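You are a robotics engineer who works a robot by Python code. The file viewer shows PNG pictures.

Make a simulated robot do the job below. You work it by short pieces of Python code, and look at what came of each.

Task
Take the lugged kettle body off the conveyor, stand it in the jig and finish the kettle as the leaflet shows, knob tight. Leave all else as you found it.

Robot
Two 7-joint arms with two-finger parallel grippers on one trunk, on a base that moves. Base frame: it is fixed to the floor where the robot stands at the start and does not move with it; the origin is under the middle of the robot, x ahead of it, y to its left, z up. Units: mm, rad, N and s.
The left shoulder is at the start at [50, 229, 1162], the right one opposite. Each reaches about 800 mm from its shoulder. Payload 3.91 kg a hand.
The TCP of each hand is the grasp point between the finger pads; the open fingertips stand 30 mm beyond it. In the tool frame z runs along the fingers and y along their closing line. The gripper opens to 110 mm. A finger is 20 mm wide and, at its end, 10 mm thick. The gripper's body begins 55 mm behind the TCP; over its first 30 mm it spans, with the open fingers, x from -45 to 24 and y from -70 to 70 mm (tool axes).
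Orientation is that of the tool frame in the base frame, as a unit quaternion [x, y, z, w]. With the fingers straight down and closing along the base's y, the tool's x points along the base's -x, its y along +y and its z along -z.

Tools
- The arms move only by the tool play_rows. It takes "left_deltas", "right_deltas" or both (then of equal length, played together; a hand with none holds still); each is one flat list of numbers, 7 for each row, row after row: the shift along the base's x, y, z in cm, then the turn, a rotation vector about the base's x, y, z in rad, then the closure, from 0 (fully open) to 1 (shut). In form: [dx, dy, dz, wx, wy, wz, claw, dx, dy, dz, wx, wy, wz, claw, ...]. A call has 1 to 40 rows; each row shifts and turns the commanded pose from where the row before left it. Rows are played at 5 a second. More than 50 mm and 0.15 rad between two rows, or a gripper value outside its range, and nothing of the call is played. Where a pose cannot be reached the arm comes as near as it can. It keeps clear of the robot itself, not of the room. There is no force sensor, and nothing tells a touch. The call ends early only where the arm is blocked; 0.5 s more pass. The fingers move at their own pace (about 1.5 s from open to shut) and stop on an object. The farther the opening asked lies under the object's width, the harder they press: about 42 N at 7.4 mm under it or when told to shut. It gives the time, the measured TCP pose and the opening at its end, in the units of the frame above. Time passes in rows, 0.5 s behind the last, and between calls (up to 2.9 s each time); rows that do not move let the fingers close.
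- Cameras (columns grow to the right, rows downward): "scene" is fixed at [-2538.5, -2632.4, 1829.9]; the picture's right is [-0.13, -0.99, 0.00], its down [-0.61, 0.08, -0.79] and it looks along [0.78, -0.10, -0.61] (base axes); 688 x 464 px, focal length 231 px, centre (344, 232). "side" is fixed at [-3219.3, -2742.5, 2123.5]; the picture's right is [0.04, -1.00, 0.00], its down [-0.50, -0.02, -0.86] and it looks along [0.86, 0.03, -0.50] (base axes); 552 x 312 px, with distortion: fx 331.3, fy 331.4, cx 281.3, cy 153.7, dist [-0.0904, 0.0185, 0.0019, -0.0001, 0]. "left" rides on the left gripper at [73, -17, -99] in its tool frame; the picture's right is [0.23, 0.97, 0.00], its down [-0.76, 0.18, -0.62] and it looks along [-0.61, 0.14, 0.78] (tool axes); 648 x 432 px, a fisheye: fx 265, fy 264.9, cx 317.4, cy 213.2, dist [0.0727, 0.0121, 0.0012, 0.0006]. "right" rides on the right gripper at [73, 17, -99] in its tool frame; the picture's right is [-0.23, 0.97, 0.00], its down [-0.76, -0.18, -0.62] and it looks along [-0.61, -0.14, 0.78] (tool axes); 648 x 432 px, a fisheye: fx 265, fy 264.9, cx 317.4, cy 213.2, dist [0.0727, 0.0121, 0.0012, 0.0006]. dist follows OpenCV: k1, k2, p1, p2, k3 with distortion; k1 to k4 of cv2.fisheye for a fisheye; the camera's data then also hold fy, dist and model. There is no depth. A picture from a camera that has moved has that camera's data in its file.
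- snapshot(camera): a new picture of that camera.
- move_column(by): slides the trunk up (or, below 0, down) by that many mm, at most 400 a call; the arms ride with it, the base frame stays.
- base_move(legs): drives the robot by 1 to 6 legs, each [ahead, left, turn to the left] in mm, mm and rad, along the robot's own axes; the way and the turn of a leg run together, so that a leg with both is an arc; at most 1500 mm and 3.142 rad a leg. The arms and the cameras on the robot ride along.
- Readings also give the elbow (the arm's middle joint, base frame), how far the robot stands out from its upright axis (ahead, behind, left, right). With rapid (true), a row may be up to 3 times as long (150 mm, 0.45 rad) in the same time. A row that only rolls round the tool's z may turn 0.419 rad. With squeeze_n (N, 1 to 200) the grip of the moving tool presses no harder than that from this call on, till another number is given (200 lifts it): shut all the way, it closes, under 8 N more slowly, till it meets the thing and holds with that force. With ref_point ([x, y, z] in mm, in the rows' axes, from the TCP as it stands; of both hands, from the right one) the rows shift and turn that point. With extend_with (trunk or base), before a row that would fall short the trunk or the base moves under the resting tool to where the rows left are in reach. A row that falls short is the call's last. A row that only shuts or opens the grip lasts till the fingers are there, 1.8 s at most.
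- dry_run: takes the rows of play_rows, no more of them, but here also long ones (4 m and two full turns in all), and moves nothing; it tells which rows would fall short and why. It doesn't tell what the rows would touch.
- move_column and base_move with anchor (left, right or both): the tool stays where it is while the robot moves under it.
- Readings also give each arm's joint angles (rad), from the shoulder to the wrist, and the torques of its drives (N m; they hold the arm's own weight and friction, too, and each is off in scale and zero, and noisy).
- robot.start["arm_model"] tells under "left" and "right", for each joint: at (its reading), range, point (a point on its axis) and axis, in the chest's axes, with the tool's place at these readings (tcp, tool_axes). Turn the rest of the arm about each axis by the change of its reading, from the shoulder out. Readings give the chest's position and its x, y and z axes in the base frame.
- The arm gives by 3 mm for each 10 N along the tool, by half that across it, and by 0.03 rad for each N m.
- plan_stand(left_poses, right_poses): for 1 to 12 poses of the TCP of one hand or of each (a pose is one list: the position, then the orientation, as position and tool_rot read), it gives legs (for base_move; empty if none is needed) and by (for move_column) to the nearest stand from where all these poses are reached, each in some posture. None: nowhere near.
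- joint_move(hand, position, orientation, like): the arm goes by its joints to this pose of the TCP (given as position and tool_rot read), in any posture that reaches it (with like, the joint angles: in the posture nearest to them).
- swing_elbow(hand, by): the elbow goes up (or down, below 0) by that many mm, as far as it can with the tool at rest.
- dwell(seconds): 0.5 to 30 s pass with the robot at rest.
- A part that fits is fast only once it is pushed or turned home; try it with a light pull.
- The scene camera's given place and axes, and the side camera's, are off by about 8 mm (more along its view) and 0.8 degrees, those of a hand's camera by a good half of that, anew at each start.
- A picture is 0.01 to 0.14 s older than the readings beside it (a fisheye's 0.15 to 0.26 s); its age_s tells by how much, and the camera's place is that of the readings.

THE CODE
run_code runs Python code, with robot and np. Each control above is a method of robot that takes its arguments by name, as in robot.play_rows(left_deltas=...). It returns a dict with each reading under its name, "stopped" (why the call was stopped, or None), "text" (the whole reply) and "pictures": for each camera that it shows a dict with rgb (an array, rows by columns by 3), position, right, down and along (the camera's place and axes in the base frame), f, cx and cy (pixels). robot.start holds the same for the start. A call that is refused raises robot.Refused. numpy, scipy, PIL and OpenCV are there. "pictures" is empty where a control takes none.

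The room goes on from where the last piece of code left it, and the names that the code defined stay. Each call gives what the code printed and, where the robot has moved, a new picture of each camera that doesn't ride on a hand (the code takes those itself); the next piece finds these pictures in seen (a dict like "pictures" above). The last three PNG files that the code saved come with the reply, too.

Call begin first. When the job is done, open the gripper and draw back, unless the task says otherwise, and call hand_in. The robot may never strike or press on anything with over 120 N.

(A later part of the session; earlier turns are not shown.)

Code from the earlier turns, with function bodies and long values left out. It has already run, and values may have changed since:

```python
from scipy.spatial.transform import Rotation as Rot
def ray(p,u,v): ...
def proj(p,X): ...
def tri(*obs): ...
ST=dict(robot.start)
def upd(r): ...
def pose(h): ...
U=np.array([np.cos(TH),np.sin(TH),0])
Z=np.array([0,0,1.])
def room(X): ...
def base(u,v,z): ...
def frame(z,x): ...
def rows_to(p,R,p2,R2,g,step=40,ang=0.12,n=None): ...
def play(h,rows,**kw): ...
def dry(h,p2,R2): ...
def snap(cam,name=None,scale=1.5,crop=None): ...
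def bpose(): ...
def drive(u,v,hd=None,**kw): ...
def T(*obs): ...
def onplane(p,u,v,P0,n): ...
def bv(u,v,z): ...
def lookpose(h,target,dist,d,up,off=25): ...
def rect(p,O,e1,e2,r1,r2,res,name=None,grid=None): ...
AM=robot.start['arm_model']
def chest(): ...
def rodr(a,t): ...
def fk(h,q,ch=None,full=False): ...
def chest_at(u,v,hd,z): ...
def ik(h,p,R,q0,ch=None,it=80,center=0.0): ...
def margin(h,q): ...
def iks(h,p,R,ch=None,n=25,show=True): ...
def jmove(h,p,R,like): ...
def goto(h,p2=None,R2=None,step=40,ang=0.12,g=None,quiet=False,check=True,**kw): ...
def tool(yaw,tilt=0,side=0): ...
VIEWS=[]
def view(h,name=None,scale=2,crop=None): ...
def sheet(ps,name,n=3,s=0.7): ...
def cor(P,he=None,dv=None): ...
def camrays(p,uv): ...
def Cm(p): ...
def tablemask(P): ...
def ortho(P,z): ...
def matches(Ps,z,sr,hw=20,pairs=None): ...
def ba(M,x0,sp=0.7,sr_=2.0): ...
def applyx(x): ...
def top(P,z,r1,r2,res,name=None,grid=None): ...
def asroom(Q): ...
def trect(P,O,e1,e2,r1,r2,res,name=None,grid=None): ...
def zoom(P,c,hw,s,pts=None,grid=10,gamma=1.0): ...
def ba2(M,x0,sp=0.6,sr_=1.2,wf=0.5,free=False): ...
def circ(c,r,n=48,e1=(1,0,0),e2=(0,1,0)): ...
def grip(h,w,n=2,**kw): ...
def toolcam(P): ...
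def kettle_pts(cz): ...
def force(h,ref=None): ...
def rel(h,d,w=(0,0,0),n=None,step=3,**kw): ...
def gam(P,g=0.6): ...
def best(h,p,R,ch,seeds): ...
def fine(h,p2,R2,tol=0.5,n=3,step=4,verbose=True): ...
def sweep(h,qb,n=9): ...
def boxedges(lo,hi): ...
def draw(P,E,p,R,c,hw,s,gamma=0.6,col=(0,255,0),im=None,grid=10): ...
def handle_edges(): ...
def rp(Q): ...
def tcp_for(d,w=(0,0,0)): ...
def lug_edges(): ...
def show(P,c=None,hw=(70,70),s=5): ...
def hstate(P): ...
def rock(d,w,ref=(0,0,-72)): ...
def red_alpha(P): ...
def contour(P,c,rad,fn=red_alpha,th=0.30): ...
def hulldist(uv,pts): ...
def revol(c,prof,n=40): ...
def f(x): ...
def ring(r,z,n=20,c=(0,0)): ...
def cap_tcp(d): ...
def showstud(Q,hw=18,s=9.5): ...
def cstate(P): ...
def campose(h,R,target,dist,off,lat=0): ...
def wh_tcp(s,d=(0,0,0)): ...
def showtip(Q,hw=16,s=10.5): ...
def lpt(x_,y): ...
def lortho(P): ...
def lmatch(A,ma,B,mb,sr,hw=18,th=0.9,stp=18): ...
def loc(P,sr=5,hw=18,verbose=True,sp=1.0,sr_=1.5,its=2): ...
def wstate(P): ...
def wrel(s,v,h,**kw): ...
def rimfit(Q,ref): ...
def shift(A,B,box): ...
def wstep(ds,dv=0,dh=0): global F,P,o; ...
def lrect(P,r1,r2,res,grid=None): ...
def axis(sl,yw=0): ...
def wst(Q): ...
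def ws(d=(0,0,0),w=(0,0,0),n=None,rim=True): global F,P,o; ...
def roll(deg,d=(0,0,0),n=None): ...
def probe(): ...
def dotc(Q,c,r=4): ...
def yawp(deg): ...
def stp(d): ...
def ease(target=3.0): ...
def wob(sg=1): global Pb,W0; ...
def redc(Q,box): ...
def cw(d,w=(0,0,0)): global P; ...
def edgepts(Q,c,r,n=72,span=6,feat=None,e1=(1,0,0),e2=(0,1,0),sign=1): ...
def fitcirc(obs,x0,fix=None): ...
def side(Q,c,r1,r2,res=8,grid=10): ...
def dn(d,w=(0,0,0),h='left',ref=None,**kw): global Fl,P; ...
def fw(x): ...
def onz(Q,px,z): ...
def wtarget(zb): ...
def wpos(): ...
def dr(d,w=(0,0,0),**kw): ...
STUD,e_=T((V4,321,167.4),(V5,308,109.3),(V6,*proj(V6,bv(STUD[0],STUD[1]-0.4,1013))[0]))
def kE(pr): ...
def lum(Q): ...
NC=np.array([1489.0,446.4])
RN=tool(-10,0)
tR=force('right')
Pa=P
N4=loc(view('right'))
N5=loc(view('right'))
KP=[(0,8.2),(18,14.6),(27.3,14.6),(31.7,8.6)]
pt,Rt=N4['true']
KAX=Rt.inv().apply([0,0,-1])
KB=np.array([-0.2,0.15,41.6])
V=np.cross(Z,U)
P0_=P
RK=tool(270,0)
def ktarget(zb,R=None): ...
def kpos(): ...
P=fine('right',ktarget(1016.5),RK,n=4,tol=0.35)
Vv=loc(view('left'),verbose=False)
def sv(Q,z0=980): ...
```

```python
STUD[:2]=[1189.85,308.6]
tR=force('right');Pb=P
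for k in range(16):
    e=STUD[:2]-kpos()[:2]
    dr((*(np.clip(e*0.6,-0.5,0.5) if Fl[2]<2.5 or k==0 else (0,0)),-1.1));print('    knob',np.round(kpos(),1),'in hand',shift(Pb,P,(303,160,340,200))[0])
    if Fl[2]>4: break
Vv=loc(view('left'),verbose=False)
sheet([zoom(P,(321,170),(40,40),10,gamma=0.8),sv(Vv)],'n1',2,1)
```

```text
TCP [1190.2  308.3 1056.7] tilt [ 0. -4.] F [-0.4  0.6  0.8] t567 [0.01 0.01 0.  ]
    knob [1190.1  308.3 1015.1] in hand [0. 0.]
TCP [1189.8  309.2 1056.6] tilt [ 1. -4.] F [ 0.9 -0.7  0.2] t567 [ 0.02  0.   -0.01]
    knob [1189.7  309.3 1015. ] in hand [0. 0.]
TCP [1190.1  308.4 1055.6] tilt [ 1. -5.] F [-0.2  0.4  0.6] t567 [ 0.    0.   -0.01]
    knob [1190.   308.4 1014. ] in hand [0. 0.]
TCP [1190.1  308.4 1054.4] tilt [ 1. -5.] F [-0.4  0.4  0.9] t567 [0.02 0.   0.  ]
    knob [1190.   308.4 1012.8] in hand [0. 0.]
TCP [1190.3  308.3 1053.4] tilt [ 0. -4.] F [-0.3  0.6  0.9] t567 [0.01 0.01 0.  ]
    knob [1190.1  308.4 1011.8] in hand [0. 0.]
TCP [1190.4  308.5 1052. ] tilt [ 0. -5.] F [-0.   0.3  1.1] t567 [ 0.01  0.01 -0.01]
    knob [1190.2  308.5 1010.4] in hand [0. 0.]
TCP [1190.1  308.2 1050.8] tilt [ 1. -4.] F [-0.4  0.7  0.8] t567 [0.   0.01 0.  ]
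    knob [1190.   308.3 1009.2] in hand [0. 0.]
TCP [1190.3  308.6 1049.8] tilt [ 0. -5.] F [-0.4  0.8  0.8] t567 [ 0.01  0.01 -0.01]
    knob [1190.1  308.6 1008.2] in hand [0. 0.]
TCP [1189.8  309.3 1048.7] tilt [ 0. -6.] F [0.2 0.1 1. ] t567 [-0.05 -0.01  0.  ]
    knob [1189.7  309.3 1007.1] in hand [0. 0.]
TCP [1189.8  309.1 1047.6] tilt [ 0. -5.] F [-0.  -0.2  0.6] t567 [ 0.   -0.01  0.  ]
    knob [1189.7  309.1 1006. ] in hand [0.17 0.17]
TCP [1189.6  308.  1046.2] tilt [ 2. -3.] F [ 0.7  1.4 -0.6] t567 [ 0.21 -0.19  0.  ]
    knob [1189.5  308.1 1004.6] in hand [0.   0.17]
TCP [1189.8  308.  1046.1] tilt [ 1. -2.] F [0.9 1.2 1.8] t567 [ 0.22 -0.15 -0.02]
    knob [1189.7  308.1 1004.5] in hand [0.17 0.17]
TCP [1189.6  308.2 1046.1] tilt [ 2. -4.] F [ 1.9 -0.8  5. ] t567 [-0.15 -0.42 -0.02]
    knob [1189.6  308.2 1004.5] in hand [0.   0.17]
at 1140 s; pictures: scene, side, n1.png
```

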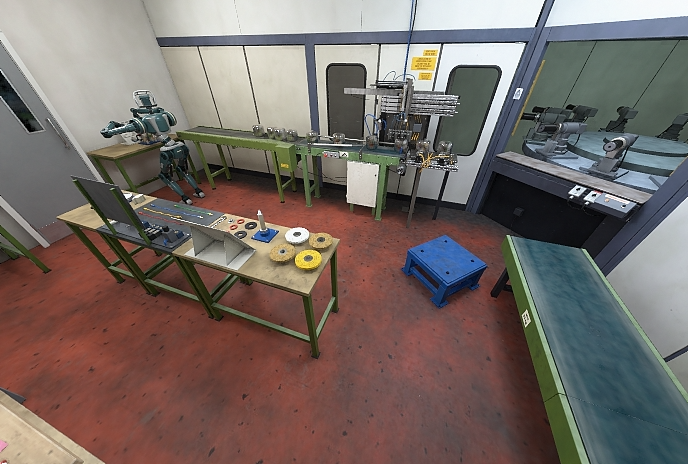

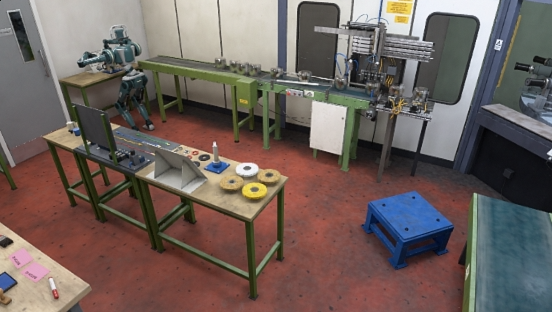

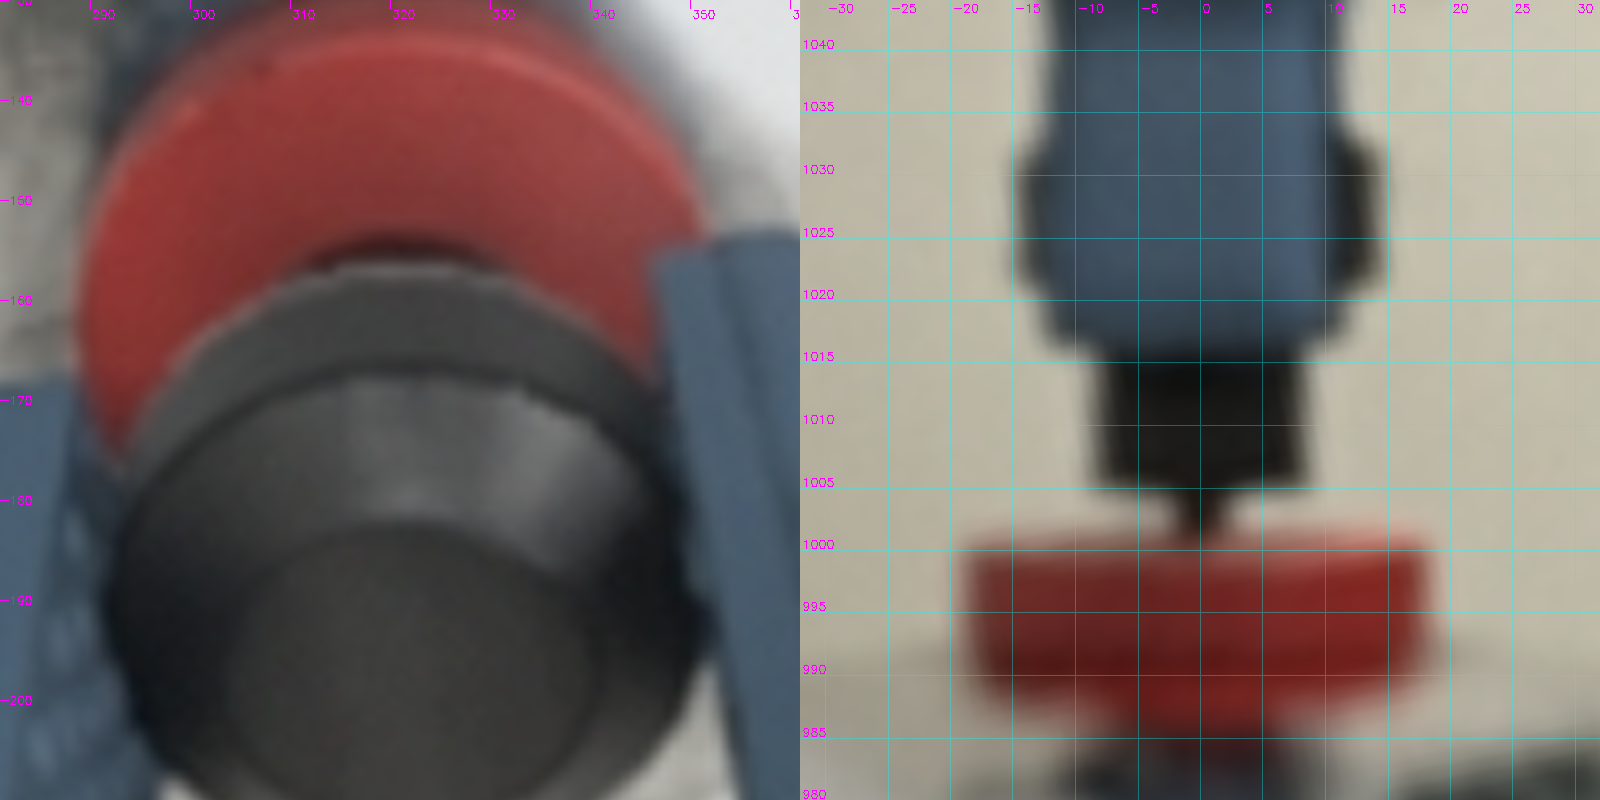

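```python
Vb=Vv;TURN=0
def kyaw():
    x_=room(pose('right')[1].apply([1,0,0]));return np.degrees(np.arctan2(x_[1],x_[0]))
def tw(deg,dz=0,dxy=(0,0),n=None,cam=True):
    global P,Fl,TURN,Vv
    n=n or max(2,int(np.ceil(abs(deg)/6)))
    rel('right',(dxy[0],dxy[1],dz),(0,0,-np.radians(deg)),n=n);TURN+=deg
    Fl=force('right',tR);t7=force('right')[6];P=loc(view('right'),verbose=False)
    s_=''
    if cam:
        Vv=view('left');Vv=cor(Vv);s_='knob px %s cap px %s'%(shift(Vb,Vv,KBOX)[0],shift(Vb,Vv,CBOX)[0])
    print('turn',TURN,'yaw %.1f'%kyaw(),'knob',np.round(kpos(),1),'zread %.1f'%ST['right_position'][2],'F',Fl,'t7 %.3f'%t7,s_)
    return t7
kp=proj(Vb,bv(STUD[0],STUD[1],1005))[0];cp=proj(Vb,bv(1101,310,955))[0];print(kp,cp)
KBOX=(int(kp[0])-10,int(kp[1])-2,int(kp[0])+11,int(kp[1])+6);CBOX=(int(cp[0])-14,int(cp[1])-14,int(cp[0])+14,int(cp[1])+12)
print('t7',force('right')[6])
for k in range(4):
    t7=tw(30)
    if abs(t7)>0.25: break
```

```text
[304.968 182.075] [328.897 116.325]
t7 0.02
turn 30 yaw -120.1 knob [1189.6  308.5 1003.9] zread 1045.6 F [ 2.3 -2.1  4.4] t7 0.090 knob px [ 0.17 -0.17] cap px [0.33 0.  ]
turn 60 yaw -149.8 knob [1189.8  308.7 1003.5] zread 1045.5 F [-1.3 -0.8  3.7] t7 0.100 knob px [-0.17 -0.17] cap px [0.   0.17]
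turn 90 yaw -179.9 knob [1189.6  308.7 1003.7] zread 1045.3 F [ 0.  -3.7  4. ] t7 0.090 knob px [ 0.17 -0.17] cap px [0.67 0.17]
turn 120 yaw 149.6 knob [1190.5  309.3 1004.2] zread 1044.9 F [ 0.3 -0.4  5. ] t7 0.080 knob px [-0.17  0.  ] cap px [2.5 1.5]
at 1150 s; pictures: scene, side
```

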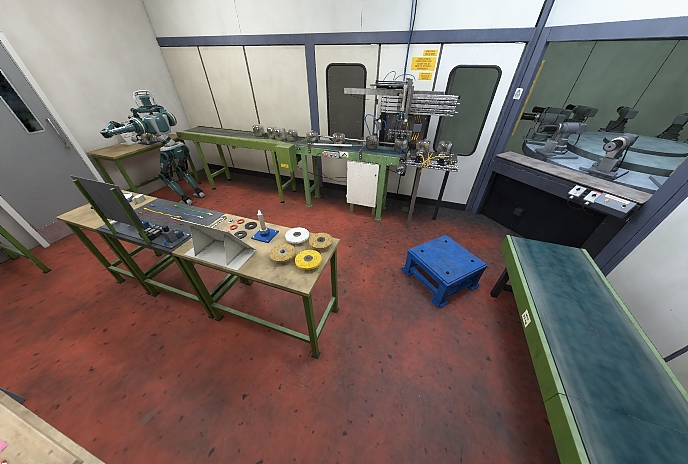

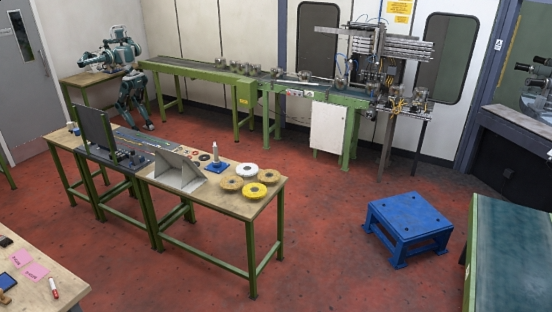

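```python
for k in range(6):
    t7=tw(30,dz=float(np.clip((Fl[2]-4.5)*0.12,-0.5,0.3))-0.1)
    if abs(t7)>0.3: break
print(ST["right joints allow a turn about the tool's z of"])
Vv=loc(view('left'),verbose=False)
sheet([sv(Vb),sv(Vv)],'n1',2,1)
```

```text
turn 150 yaw 119.8 knob [1191.2  309.3 1004.2] zread 1044.8 F [ 2.6 -0.4  5. ] t7 0.100 knob px [ 0.   -0.17] cap px [2.83 1.17]
turn 180 yaw 89.7 knob [1191.4  308.7 1004.1] zread 1043.8 F [ 2.5 -0.2  4.7] t7 0.090 knob px [-0.33 -0.17] cap px [2.33 1.17]
turn 210 yaw 59.7 knob [1190.7  308.3 1003.7] zread 1043.7 F [ 2.2 -0.8  3.1] t7 0.070 knob px [-0.17 -0.5 ] cap px [2.5  0.83]
turn 240 yaw 29.9 knob [1190.5  308.1 1003.6] zread 1044.4 F [ 2.4 -2.   5.1] t7 0.100 knob px [-0.17 -0.5 ] cap px [2.5  0.83]
turn 270 yaw -0.3 knob [1190.3  308.2 1003.4] zread 1044.3 F [ 1.8 -5.1  4.5] t7 0.050 knob px [ 0.17 -0.67] cap px [2.83 0.5 ]
turn 300 yaw -30.4 knob [1189.8  308.  1003.5] zread 1044.2 F [-2.9 -9.6  5.4] t7 0.010 knob px [ 0.   -0.67] cap px [2.67 0.83]
[0.175, -6.283]
at 1164 s; pictures: scene, side, n1.png
```

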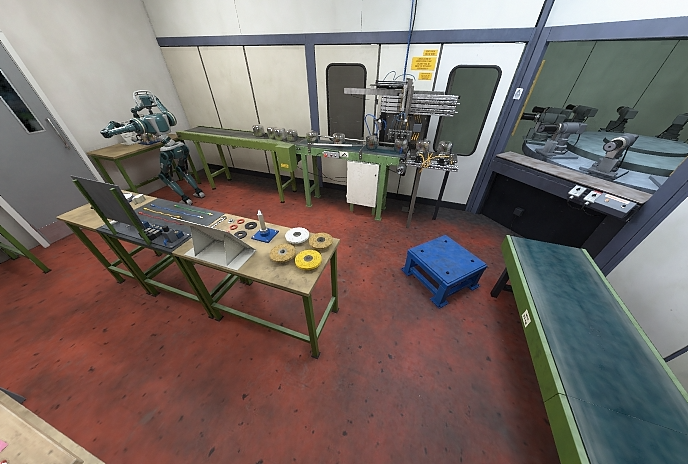

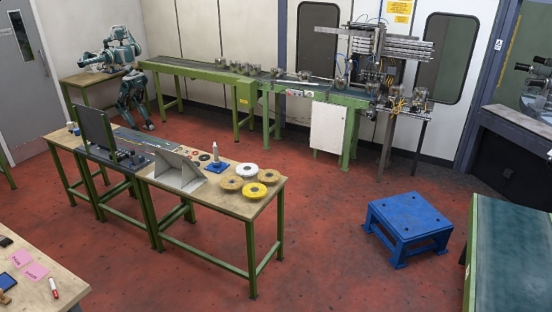

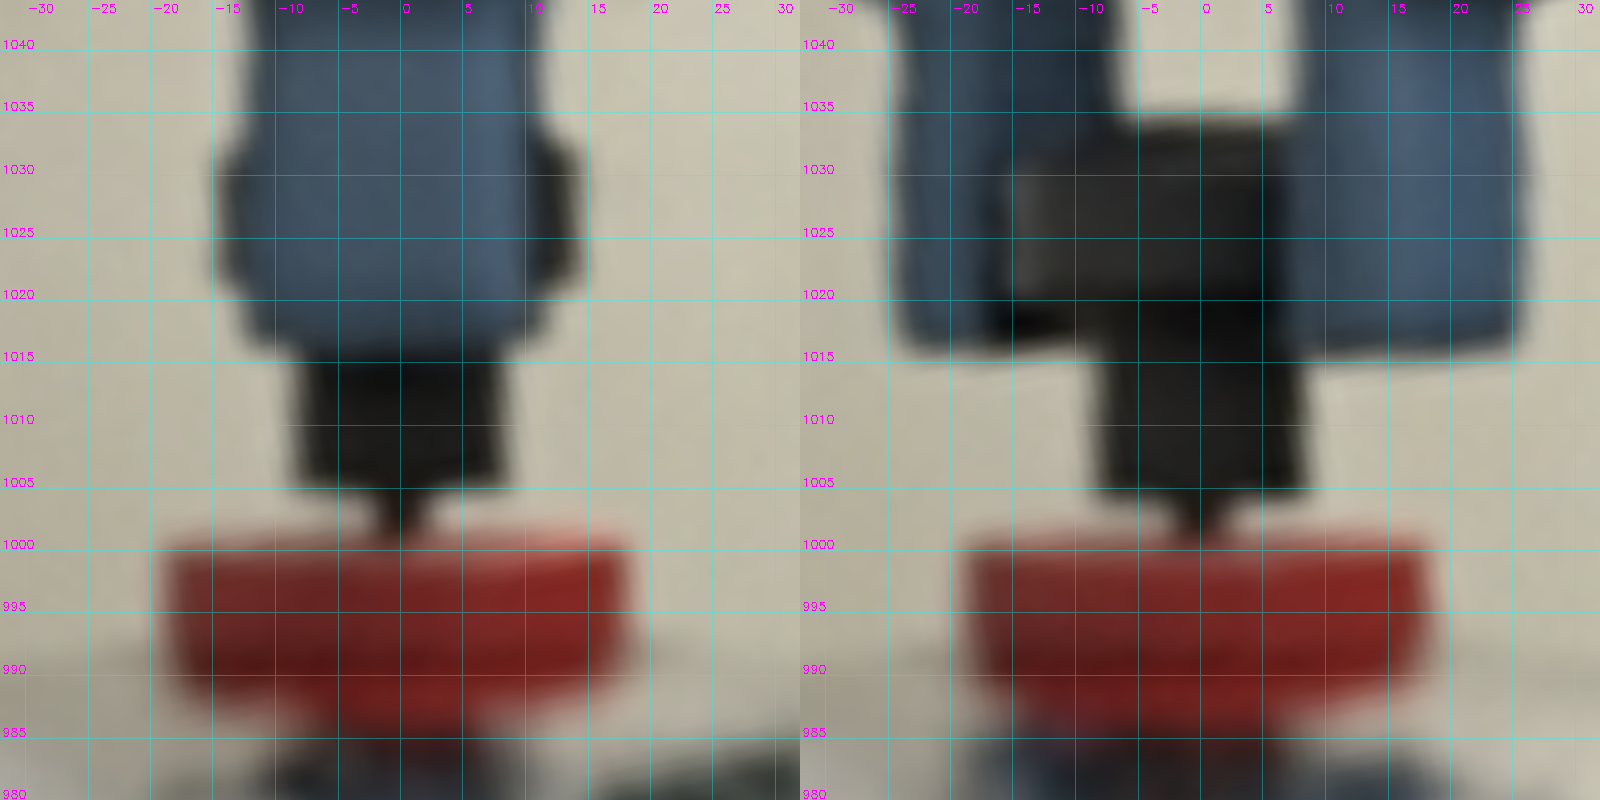

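```python
def rewind(to=300):
    """open, turn the wrist back to yaw `to`, centre, grip again"""
    global P,tR,Fl
    y0=YAW[0]
    if Fl[2]>3: rel('right',(0,0,0.8),n=1)
    grip('right',46,2)
    rel('right',(0,0,0),(0,0,np.radians(to-y0)),n=int(np.ceil(abs(to-y0)/16)))
    YAW[0]=to
    P=fine('right',ktarget(ZK[0],tool(to,0)),tool(to,0),n=2,tol=0.4,verbose=False)
    tR=force('right');print('before grip',np.round(kpos(),1),'q7',ST['right_joint angles'][6])
    grip('right',0,2,squeeze_n=6);grip('right',0,2,squeeze_n=200)
    Fl=force('right',tR);print('F',Fl)
def stroke(end=0,step=30,lim=0.2):
    while YAW[0]-step>=end-1e-6:
        t7=tw(step,dz=float(np.clip((Fl[2]-2.5)*0.12,-0.4,0.3))-step/360);YAW[0]-=step;ZK[0]-=step/360
        if abs(t7)>lim: print('TORQUE UP');return True
    return False
YAW=[-30];ZK=[1003.6];STUD[:2]=[1190.2,308.5]
rewind(300)
Pk=P
stroke(0)
Vv=loc(view('left'),verbose=False)
sheet([zoom(Pk,(321,170),(40,40),10,gamma=0.8),sv(Vv)],'n1',2,1)
```

```text
right width 46.4
before grip [1189.9  308.3 1004.3] q7 -2.456
right width 28.5
right width 28.6
F [ 0.8 -0.2 -0.3]
turn 330 yaw -90.1 knob [1189.9  308.  1004. ] zread 1045.3 F [-0.4 -0.5 -0.3] t7 0.080 knob px [-0.17 -0.5 ] cap px [2.33 1.17]
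turn 360 yaw -119.6 knob [1190.4  309.  1003.5] zread 1044.6 F [ 2.7 -0.2  0.2] t7 0.100 knob px [ 0.17 -0.33] cap px [3.67 1.5 ]
turn 390 yaw -150.0 knob [1190.8  308.6 1003.3] zread 1044.5 F [-0.4  1.7  2.9] t7 0.090 knob px [-0.17 -0.5 ] cap px [2.5  1.67]
turn 420 yaw -179.8 knob [1190.6  307.9 1003.3] zread 1044.4 F [-0.2 -0.1  2.8] t7 0.110 knob px [-0.5  -0.83] cap px [0.83 1.  ]
turn 450 yaw 150.2 knob [1190.5  308.4 1003.7] zread 1044.3 F [ 0.1 -1.7  3.1] t7 0.120 knob px [-0.83 -1.  ] cap px [0.33 0.83]
turn 480 yaw 120.2 knob [1190.9  308.  1003.8] zread 1044.0 F [-1.3  0.1  3.2] t7 0.110 knob px [-1. -1.] cap px [-0.5   0.67]
turn 510 yaw 90.1 knob [1191.5  307.9 1003.6] zread 1043.9 F [ 0.6 -3.4  3.5] t7 0.110 knob px [-1.   -1.17] cap px [-0.5  0.5]
turn 540 yaw 60.2 knob [1191.7  307.4 1003.3] zread 1043.8 F [ 1.9 -2.5  4.4] t7 0.100 knob px [-1.   -1.17] cap px [-0.67  0.33]
turn 570 yaw 30.2 knob [1191.   307.7 1003.1] zread 1043.9 F [ 2.3 -6.6  0.7] t7 0.010 knob px [-0.67 -1.17] cap px [-0.33  0.  ]
turn 600 yaw 0.1 knob [1190.8  307.5 1002.8] zread 1044.6 F [ 0.5 -6.8  3.5] t7 0.100 knob px [-0.67 -1.67] cap px [-0.33  0.33]
at 1199 s; pictures: scene, side, n1.png
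```

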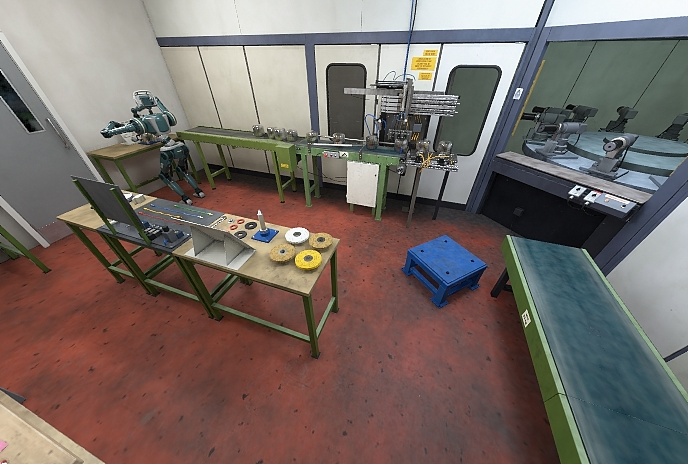

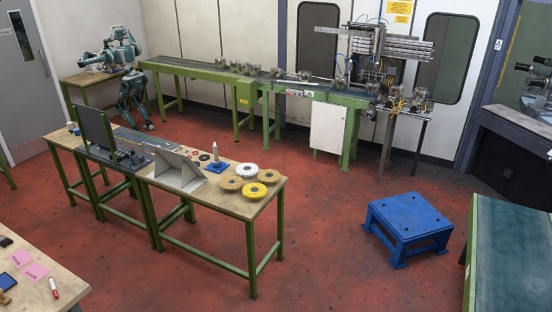

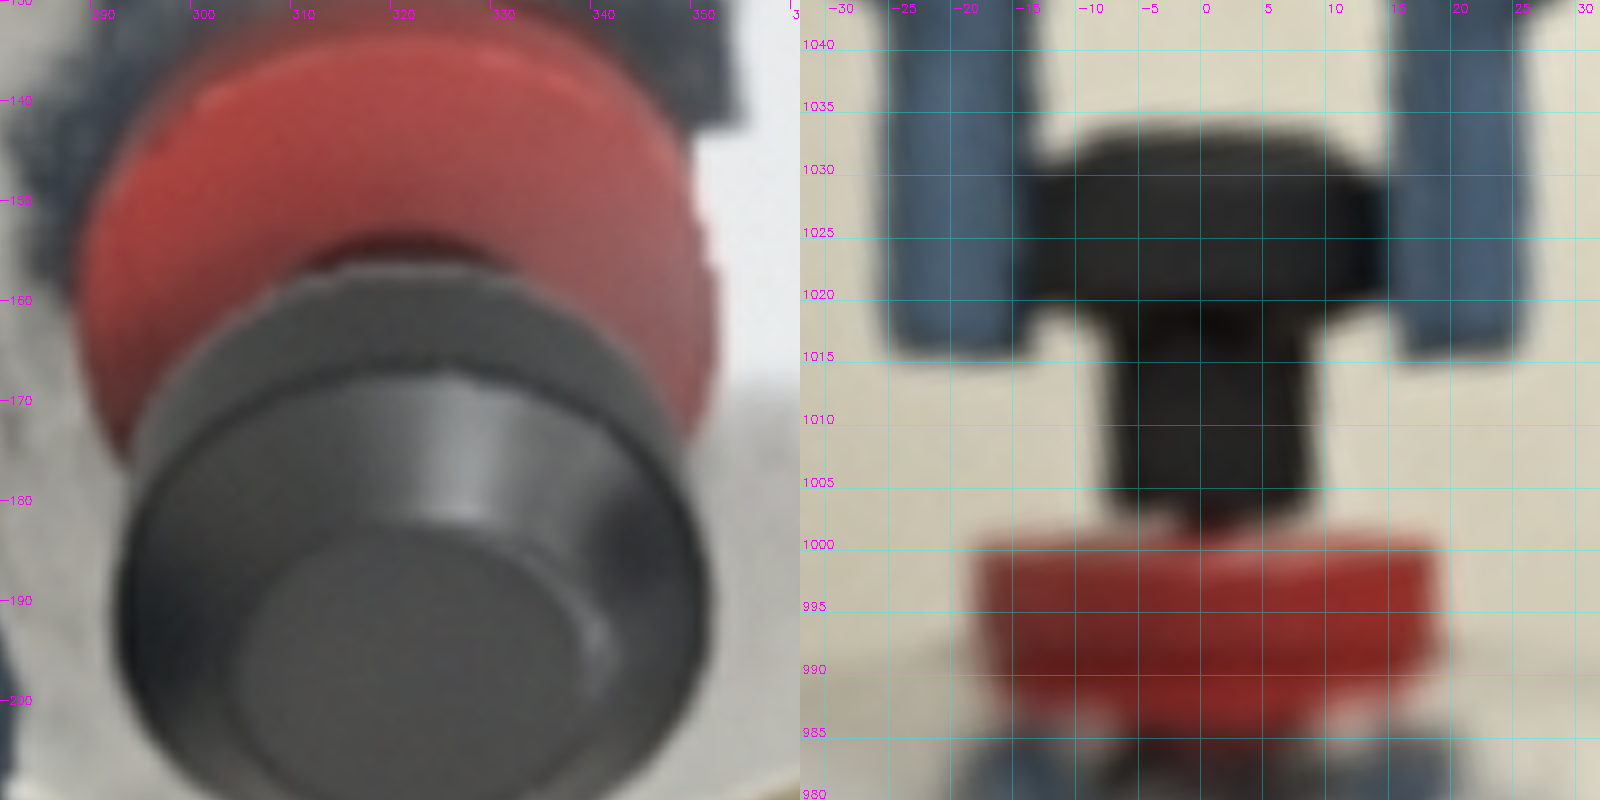

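```python
STUD[:2]=[1190.6,307.9];ZK[0]=1002.7
rewind(300)
Pk=P
r_=stroke(60)
if not r_:
    STUD[:2]=0.5*STUD[:2]+0.5*kpos()[:2]
    rewind(300);r_=stroke(60)
Vv=loc(view('left'),verbose=False)
sheet([zoom(P,(321,170),(40,40),10,gamma=0.8),sv(Vv)],'n1',2,1)
```

```text
right width 46.4
before grip [1190.9  307.6 1002.4] q7 -2.454
right width 29.0
right width 28.1
F [-0.1 -0.4 -0.2]
turn 630 yaw -89.7 knob [1190.9  308.6 1002.2] zread 1044.0 F [-0.3  0.1 -0.1] t7 0.080 knob px [-0.33 -1.33] cap px [1. 1.]
turn 660 yaw -119.9 knob [1191.3  308.8 1001.8] zread 1043.9 F [-0.6  0.2  3. ] t7 0.090 knob px [-0.17 -1.5 ] cap px [1.17 1.  ]
turn 690 yaw -149.9 knob [1191.6  308.8 1001.5] zread 1043.8 F [ 1.2 -0.8  2.8] t7 0.090 knob px [-0.17 -1.83] cap px [1.17 1.  ]
turn 720 yaw -179.8 knob [1191.6  307.9 1001.5] zread 1043.7 F [-0.2 -1.   0.7] t7 0.100 knob px [-0.33 -2.  ] cap px [0.83 1.  ]
turn 750 yaw 150.5 knob [1191.4  308.1 1001.9] zread 1043.6 F [ 0.3 -2.4 -0.2] t7 0.100 knob px [-0.33 -2.17] cap px [0.67 1.  ]
turn 780 yaw 119.9 knob [1191.7  308.  1002. ] zread 1043.5 F [ 0.7 -2.6  3.2] t7 0.090 knob px [-0.33 -2.17] cap px [0.83 0.83]
turn 810 yaw 90.2 knob [1191.5  307.6 1001.9] zread 1043.5 F [-2.3 -3.4  3.5] t7 0.090 knob px [-0.17 -2.17] cap px [0.83 1.  ]
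turn 840 yaw 60.3 knob [1191.4  307.5 1001.5] zread 1042.9 F [-0.2 -4.   3.3] t7 0.090 knob px [-0.17 -2.33] cap px [0.83 1.  ]
right width 46.3
before grip [1190.9  307.3 1001.8] q7 -2.452
right width 29.1
right width 28.6
F [ 0.6 -0.3  0.1]
turn 870 yaw -89.8 knob [1190.6  307.3 1001.7] zread 1043.1 F [ 0.8 -0.1  2.4] t7 0.090 knob px [-0.17 -2.33] cap px [0.83 1.  ]
turn 900 yaw -119.9 knob [1190.6  307.8 1001.2] zread 1043.0 F [-1.4 -0.3  3.3] t7 0.100 knob px [-0.17 -2.33] cap px [0.83 1.  ]
turn 930 yaw -150.0 knob [1190.6  308.  1000.7] zread 1042.0 F [ 0.4 -2.   2.9] t7 0.020 knob px [-0.17 -2.5 ] cap px [0.83 1.  ]
turn 960 yaw 179.8 knob [1190.6  307.7 1001.2] zread 1041.9 F [ 1.  -2.   3.3] t7 0.080 knob px [-0.33 -2.5 ] cap px [0.33 1.  ]
turn 990 yaw 150.1 knob [1191.1  308.1 1001.5] zread 1041.9 F [-1.3 -2.4  3.1] t7 0.060 knob px [-1.   -2.67] cap px [-2.   0.5]
turn 1020 yaw 119.9 knob [1192.   307.7 1001.5] zread 1042.0 F [-0.9 -0.7  3.9] t7 0.090 knob px [-1.17 -3.17] cap px [-2.17  0.67]
turn 1050 yaw 89.9 knob [1192.4  307.9 1001.3] zread 1041.9 F [ 0.9 -3.5  3.6] t7 0.090 knob px [-1.   -3.17] cap px [-2.17  0.5 ]
turn 1080 yaw 60.1 knob [1192.8  306.9 1001. ] zread 1041.9 F [ 2.3 -3.7  4.3] t7 0.090 knob px [-1.17 -3.  ] cap px [-2.17  0.33]
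at 1256 s; pictures: scene, side, n1.png
```

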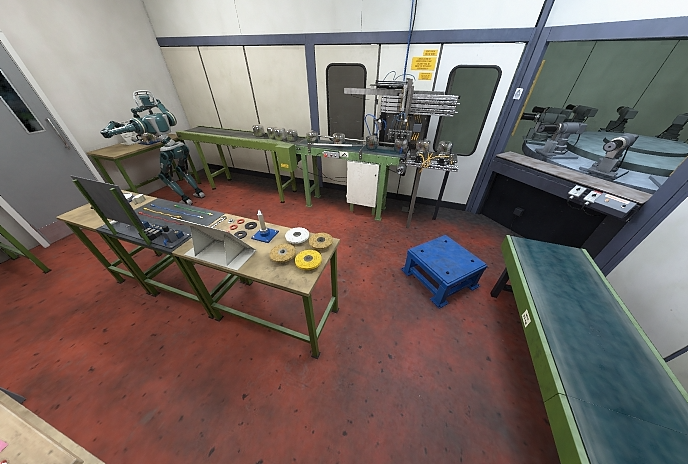

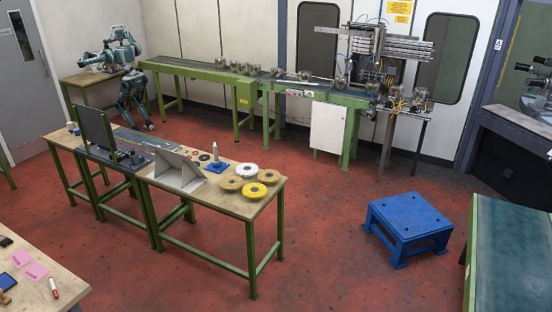

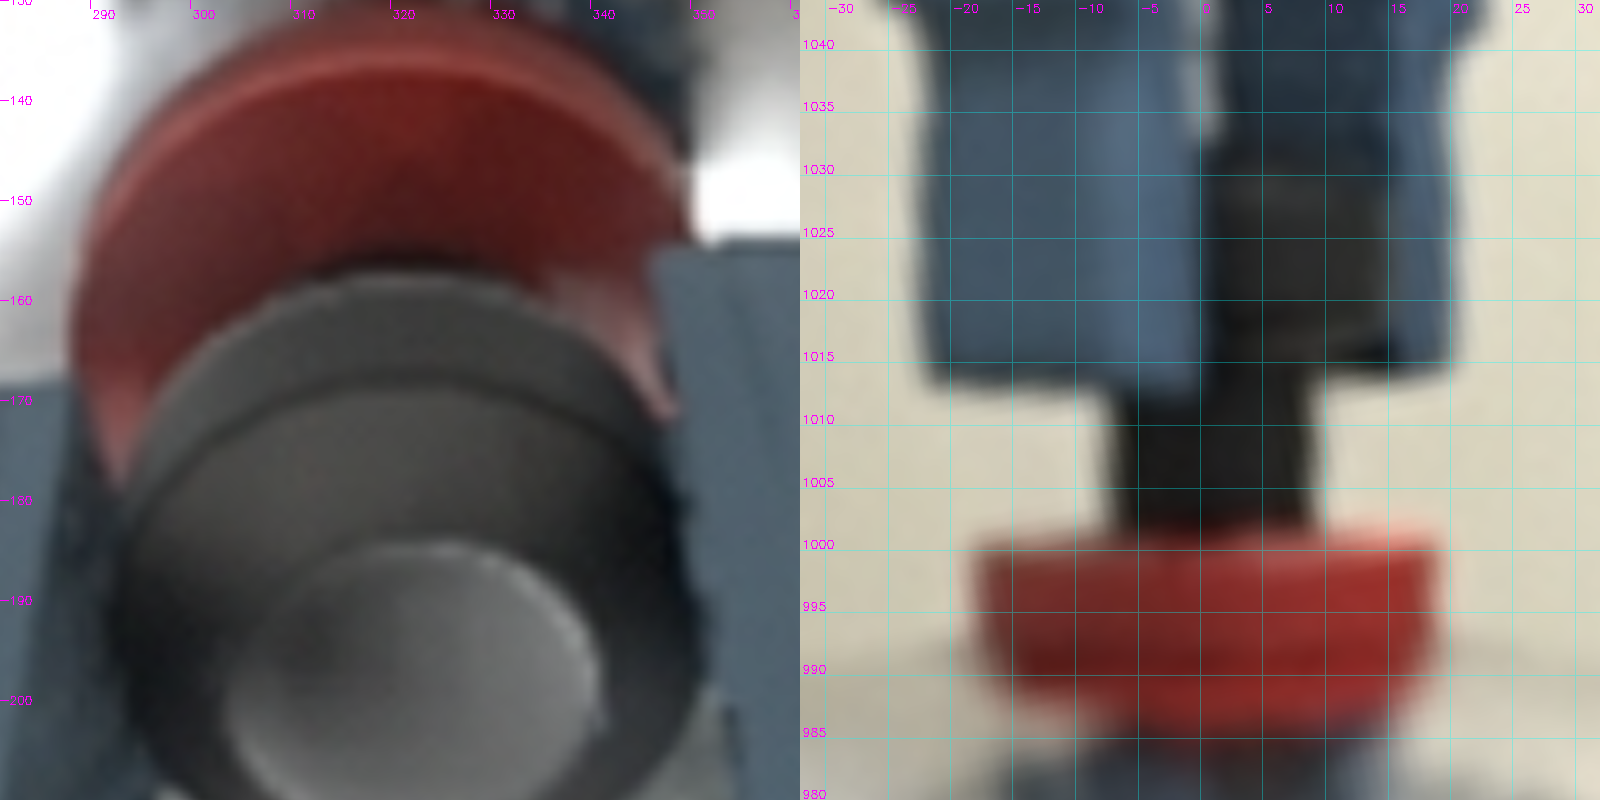

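```python
STUD[:2]=[1191.6,307.7];ZK[0]=1001.1
rewind(300)
Pk=P;Vk=Vv
r_=stroke(60,step=15,lim=0.17)
Vv=loc(view('left'),verbose=False)
sheet([zoom(P,(321,170),(40,40),10,gamma=0.8),sv(Vv)],'n1',2,1)
```

```text
right width 46.4
before grip [1191.7  307.2 1000. ] q7 -2.449
right width 29.1
right width 28.2
F [-1.4 -0.2 -0. ]
turn 1095 yaw -74.8 knob [1192.   308.1 1000.6] zread 1041.9 F [-1.9  2.5  0.2] t7 0.040 knob px [-0.5  -2.67] cap px [0.17 1.67]
turn 1110 yaw -90.3 knob [1192.1  308.1 1000.4] zread 1041.7 F [-1.1  1.3  0.3] t7 0.090 knob px [-0.5  -2.83] cap px [-0.17  1.33]
turn 1125 yaw -105.0 knob [1192.2  307.5 1000.2] zread 1041.6 F [-1.6  1.3  0.6] t7 0.090 knob px [-1. -3.] cap px [-1.33  1.33]
turn 1140 yaw -120.1 knob [1192.2  307.4  999.9] zread 1041.6 F [-0.8  1.1  0.3] t7 0.100 knob px [-1.   -3.17] cap px [-1.67  1.  ]
turn 1155 yaw -135.1 knob [1192.2  307.   999.7] zread 1041.4 F [-1.2  2.5  3. ] t7 0.110 knob px [-1.33 -3.  ] cap px [-2.17  1.  ]
turn 1170 yaw -150.1 knob [1192.5  307.5  999.4] zread 1040.5 F [-0.6  0.4  2.6] t7 0.090 knob px [-1.   -2.83] cap px [-1.33  0.83]
turn 1185 yaw -165.2 knob [1192.1  307.6  999.3] zread 1040.4 F [ 0.4 -0.3  2.9] t7 0.100 knob px [-0.83 -3.  ] cap px [-1.17  0.83]
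turn 1200 yaw 179.7 knob [1192.3  307.   999.9] zread 1040.4 F [ 0.2 -0.5  2.8] t7 0.090 knob px [-0.83 -3.  ] cap px [-1.33  0.83]
turn 1215 yaw 164.7 knob [1192.6  307.5  999.7] zread 1040.4 F [-3.3  1.   3.1] t7 0.090 knob px [-1.17 -3.  ] cap px [-1.83  1.  ]
turn 1230 yaw 149.7 knob [1192.4  306.8 1000.1] zread 1041.7 F [-3.3  1.1  3.1] t7 0.090 knob px [-1.5  -3.17] cap px [-2.67  1.17]
turn 1245 yaw 134.9 knob [1192.5  307.1 1000.3] zread 1041.5 F [-1.3 -1.6  0.4] t7 0.100 knob px [-1.17 -3.17] cap px [-2.33  1.  ]
turn 1260 yaw 119.9 knob [1192.2  306.6 1000.2] zread 1041.5 F [-1.1 -0.8  2.5] t7 0.090 knob px [-1.5  -3.33] cap px [-2.67  0.83]
turn 1275 yaw 105.0 knob [1192.4  306.5 1000.1] zread 1041.5 F [-2.4 -0.1  3.4] t7 0.090 knob px [-1.5  -3.33] cap px [-3.    0.83]
turn 1290 yaw 90.0 knob [1192.5  306.6 1000. ] zread 1041.4 F [-2.5 -0.9  3.3] t7 0.060 knob px [-1.33 -3.33] cap px [-2.83  0.83]
turn 1305 yaw 74.8 knob [1192.5  307.   999.8] zread 1041.3 F [-2.3 -1.5  3.4] t7 0.090 knob px [-1.17 -3.17] cap px [-2.    0.83]
turn 1320 yaw 60.0 knob [1192.5  306.3  999.8] zread 1041.3 F [-1.7 -1.7  3.8] t7 0.090 knob px [-1.33 -3.17] cap px [-2.33  0.83]
at 1298 s; pictures: scene, side, n1.png
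```

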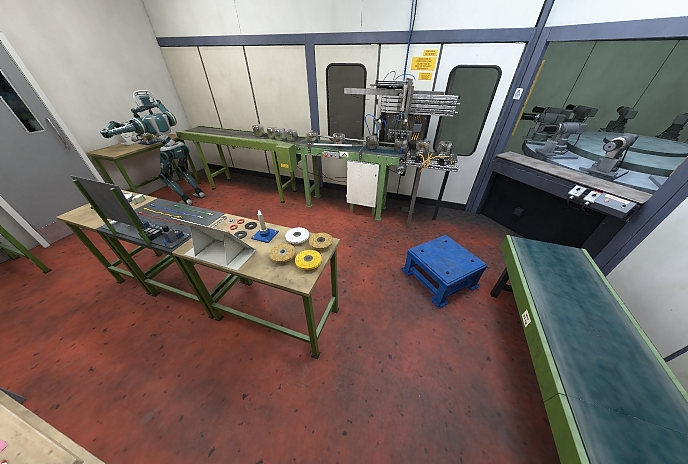

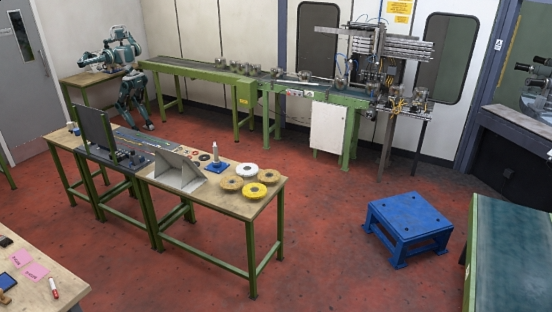

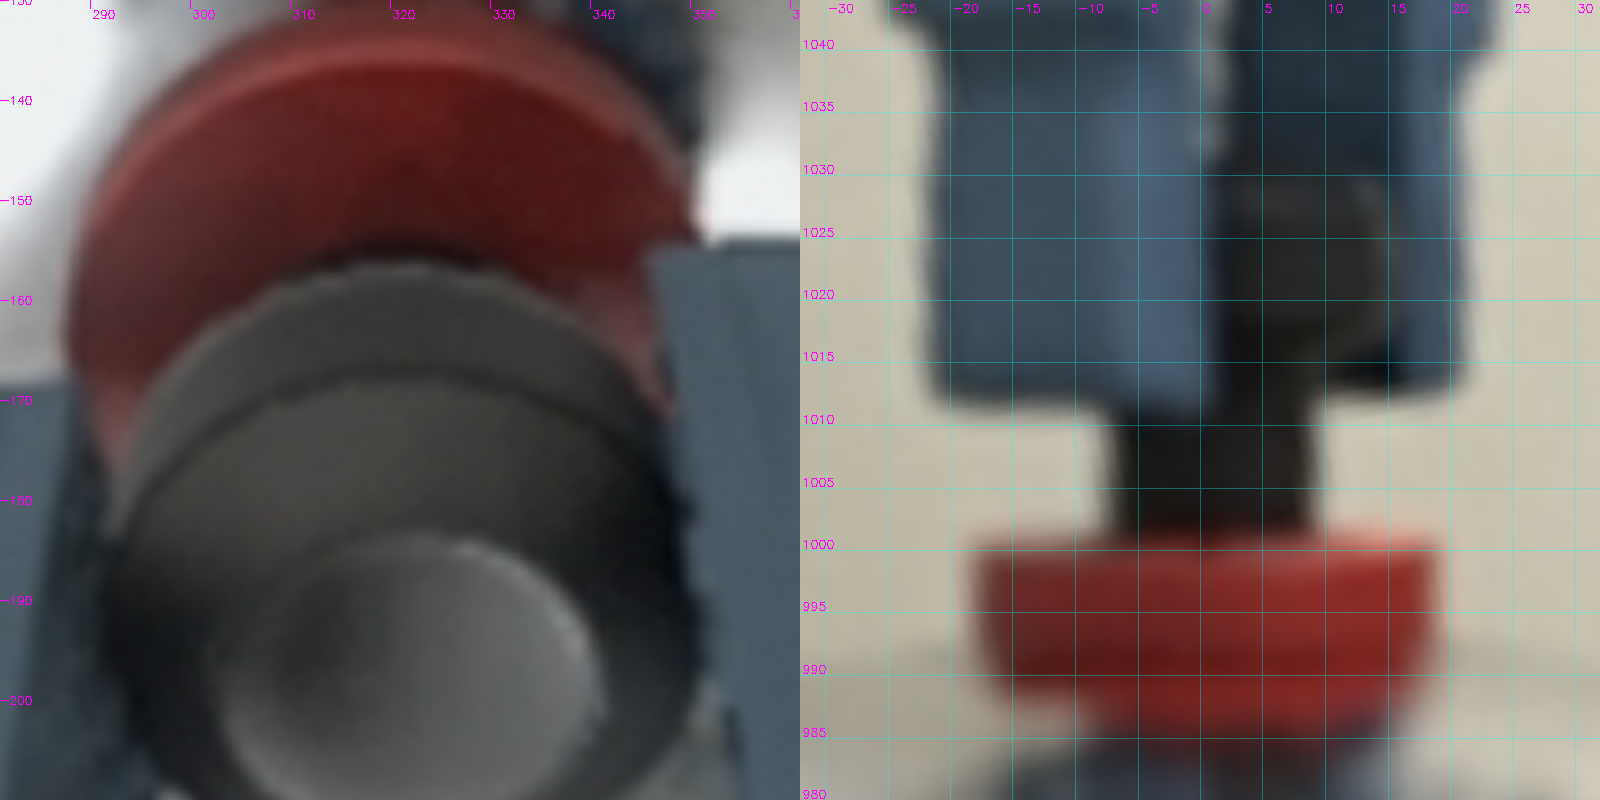

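```python
def ktop(Q):
    im=rect(Q,(1191,307.8,0),(0,-1,0),(0,0,1),(-4,4),(1026,1042),10).astype(float).mean((1,2));z_=1042-np.arange(len(im))/10
    hi,lo=im[:25].mean(),im[-25:].mean();k=np.argmax(im<(hi+lo)/2);zt=z_[k]+(((hi+lo)/2-im[k])/(im[k-1]-im[k]+1e-9))*0.1
    im2=rect(Q,(1191,307.8,0),(0,-1,0),(0,0,1),(-16,-11),(994,1008),10).astype(float)[...,1].mean(1);z2=1008-np.arange(len(im2))/10
    h2,l2=im2[:25].mean(),im2[-25:].mean();k2=np.argmax(im2<(h2+l2)/2)
    return round(zt,2),round(z2[k2],2),round(hi-lo)
last=None
for i,Q in enumerate(VIEWS):
    if i<len(VIEWS)-170: continue
    if Q['hand']=='right': last=Q;continue
    x_=room(last['tcp'][1].apply([1,0,0]));y_=np.degrees(np.arctan2(x_[1],x_[0]))
    if abs(x_[1])<0.55: print(i,round(y_),ktop(cor(Q,None,Vb['dv'])))
```

```text
577 -150 (np.float64(1035.29), np.float64(1000.4), 152)
579 -180 (np.float64(1035.33), np.float64(1000.4), 144)
581 150 (np.float64(1035.13), np.float64(1000.6), 172)
589 30 (np.float64(1034.76), np.float64(1000.4), 148)
591 0 (np.float64(1034.75), np.float64(1000.5), 148)
593 -30 (np.float64(1034.66), np.float64(1000.5), 154)
594 -30 (np.float64(1034.55), np.float64(1000.4), 157)
603 -150 (np.float64(1034.43), np.float64(1000.5), 156)
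605 -180 (np.float64(1034.3), np.float64(1000.6), 143)
607 150 (np.float64(1034.14), np.float64(1000.4), 160)
615 30 (np.float64(1034.01), np.float64(1000.6), 151)
617 0 (np.float64(1033.74), np.float64(1000.5), 158)
618 0 (np.float64(1033.74), np.float64(1000.5), 164)
627 -150 (np.float64(1033.47), np.float64(1000.5), 151)
629 -180 (np.float64(1033.45), np.float64(1000.6), 156)
631 150 (np.float64(1033.32), np.float64(1000.5), 154)
646 -150 (np.float64(1032.72), np.float64(1000.4), 161)
648 180 (np.float64(1032.73), np.float64(1000.5), 148)
650 150 (np.float64(1032.63), np.float64(1000.5), 149)
672 -150 (np.float64(1030.36), np.float64(998.8), 142)
674 -165 (np.float64(1030.16), np.float64(998.7), 137)
676 180 (np.float64(1030.09), np.float64(998.8), 135)
678 165 (np.float64(1030.15), np.float64(998.9), 138)
680 150 (np.float64(1030.27), np.float64(998.9), 144)
at 1298 s; pictures: none, as the robot has not moved
```

```python
STUD[:2]=[1192.0,307.4];ZK[0]=1000.2
rewind(300)
Pk=P;Vk=Vv;n0=len(VIEWS)
r_=stroke(60,step=15,lim=0.17)
Vv=loc(view('left'),verbose=False)
def heights(n0):
    last=None
    for i,Q in enumerate(VIEWS):
        if i<n0-1: continue
        if Q['hand']=='right': last=Q;continue
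        if last is None: continue
        x_=room(last['tcp'][1].apply([1,0,0]));y_=np.degrees(np.arctan2(x_[1],x_[0]))
        if abs(x_[1])<0.55: k_=ktop(cor(Q,None,Vb['dv']));print(i,round(y_),k_,round(k_[0]-k_[1],2))
heights(n0)
sheet([zoom(P,(321,170),(40,40),10,gamma=0.8),sv(Vv)],'n1',2,1)
```

```text
right width 46.6
before grip [1192.1  307.4 1000. ] q7 -2.445
right width 28.6
right width 28.0
F [ 0.  -0.8 -0.5]
turn 1335 yaw -74.9 knob [1191.9  307.6 1000. ] zread 1040.1 F [ 0.6 -0.6 -0.1] t7 0.100 knob px [-0.5  -3.33] cap px [-1.33  1.  ]
turn 1350 yaw -90.0 knob [1192.7  307.8  999.9] zread 1040.1 F [-0.6  0.2  0. ] t7 0.110 knob px [-0.17 -3.17] cap px [0.33 1.5 ]
turn 1365 yaw -104.7 knob [1192.8  308.   999.6] zread 1040.0 F [ 0.3 -0.3  0.3] t7 0.110 knob px [-0.17 -3.17] cap px [0.17 1.5 ]
turn 1380 yaw -120.1 knob [1192.9  308.2  999.4] zread 1040.0 F [ 0.1 -0.6  2.1] t7 0.130 knob px [-0.17 -3.17] cap px [0.33 1.67]
turn 1395 yaw -134.8 knob [1192.9  308.1  999.2] zread 1042.1 F [ 0.8 -0.4  2.9] t7 0.160 knob px [-0.17 -3.  ] cap px [0.5 1.5]
turn 1410 yaw -149.9 knob [1192.8  308.4  999.1] zread 1042.0 F [ 0.3 -0.2  2.9] t7 0.170 knob px [-0.17 -3.  ] cap px [0.5 1.5]
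turn 1425 yaw -164.9 knob [1192.9  308.   998.8] zread 1042.0 F [ 0.5 -0.4  3.1] t7 0.220 knob px [-0.17 -3.  ] cap px [0.33 1.5 ]
TORQUE UP
708 -150 (np.float64(1029.64), np.float64(998.6), 144) 31.04
710 -165 (np.float64(1029.58), np.float64(998.7), 140) 30.88
711 -165 (np.float64(1029.56), np.float64(998.7), 136) 30.86
at 1322 s; pictures: scene, side, n1.png
```

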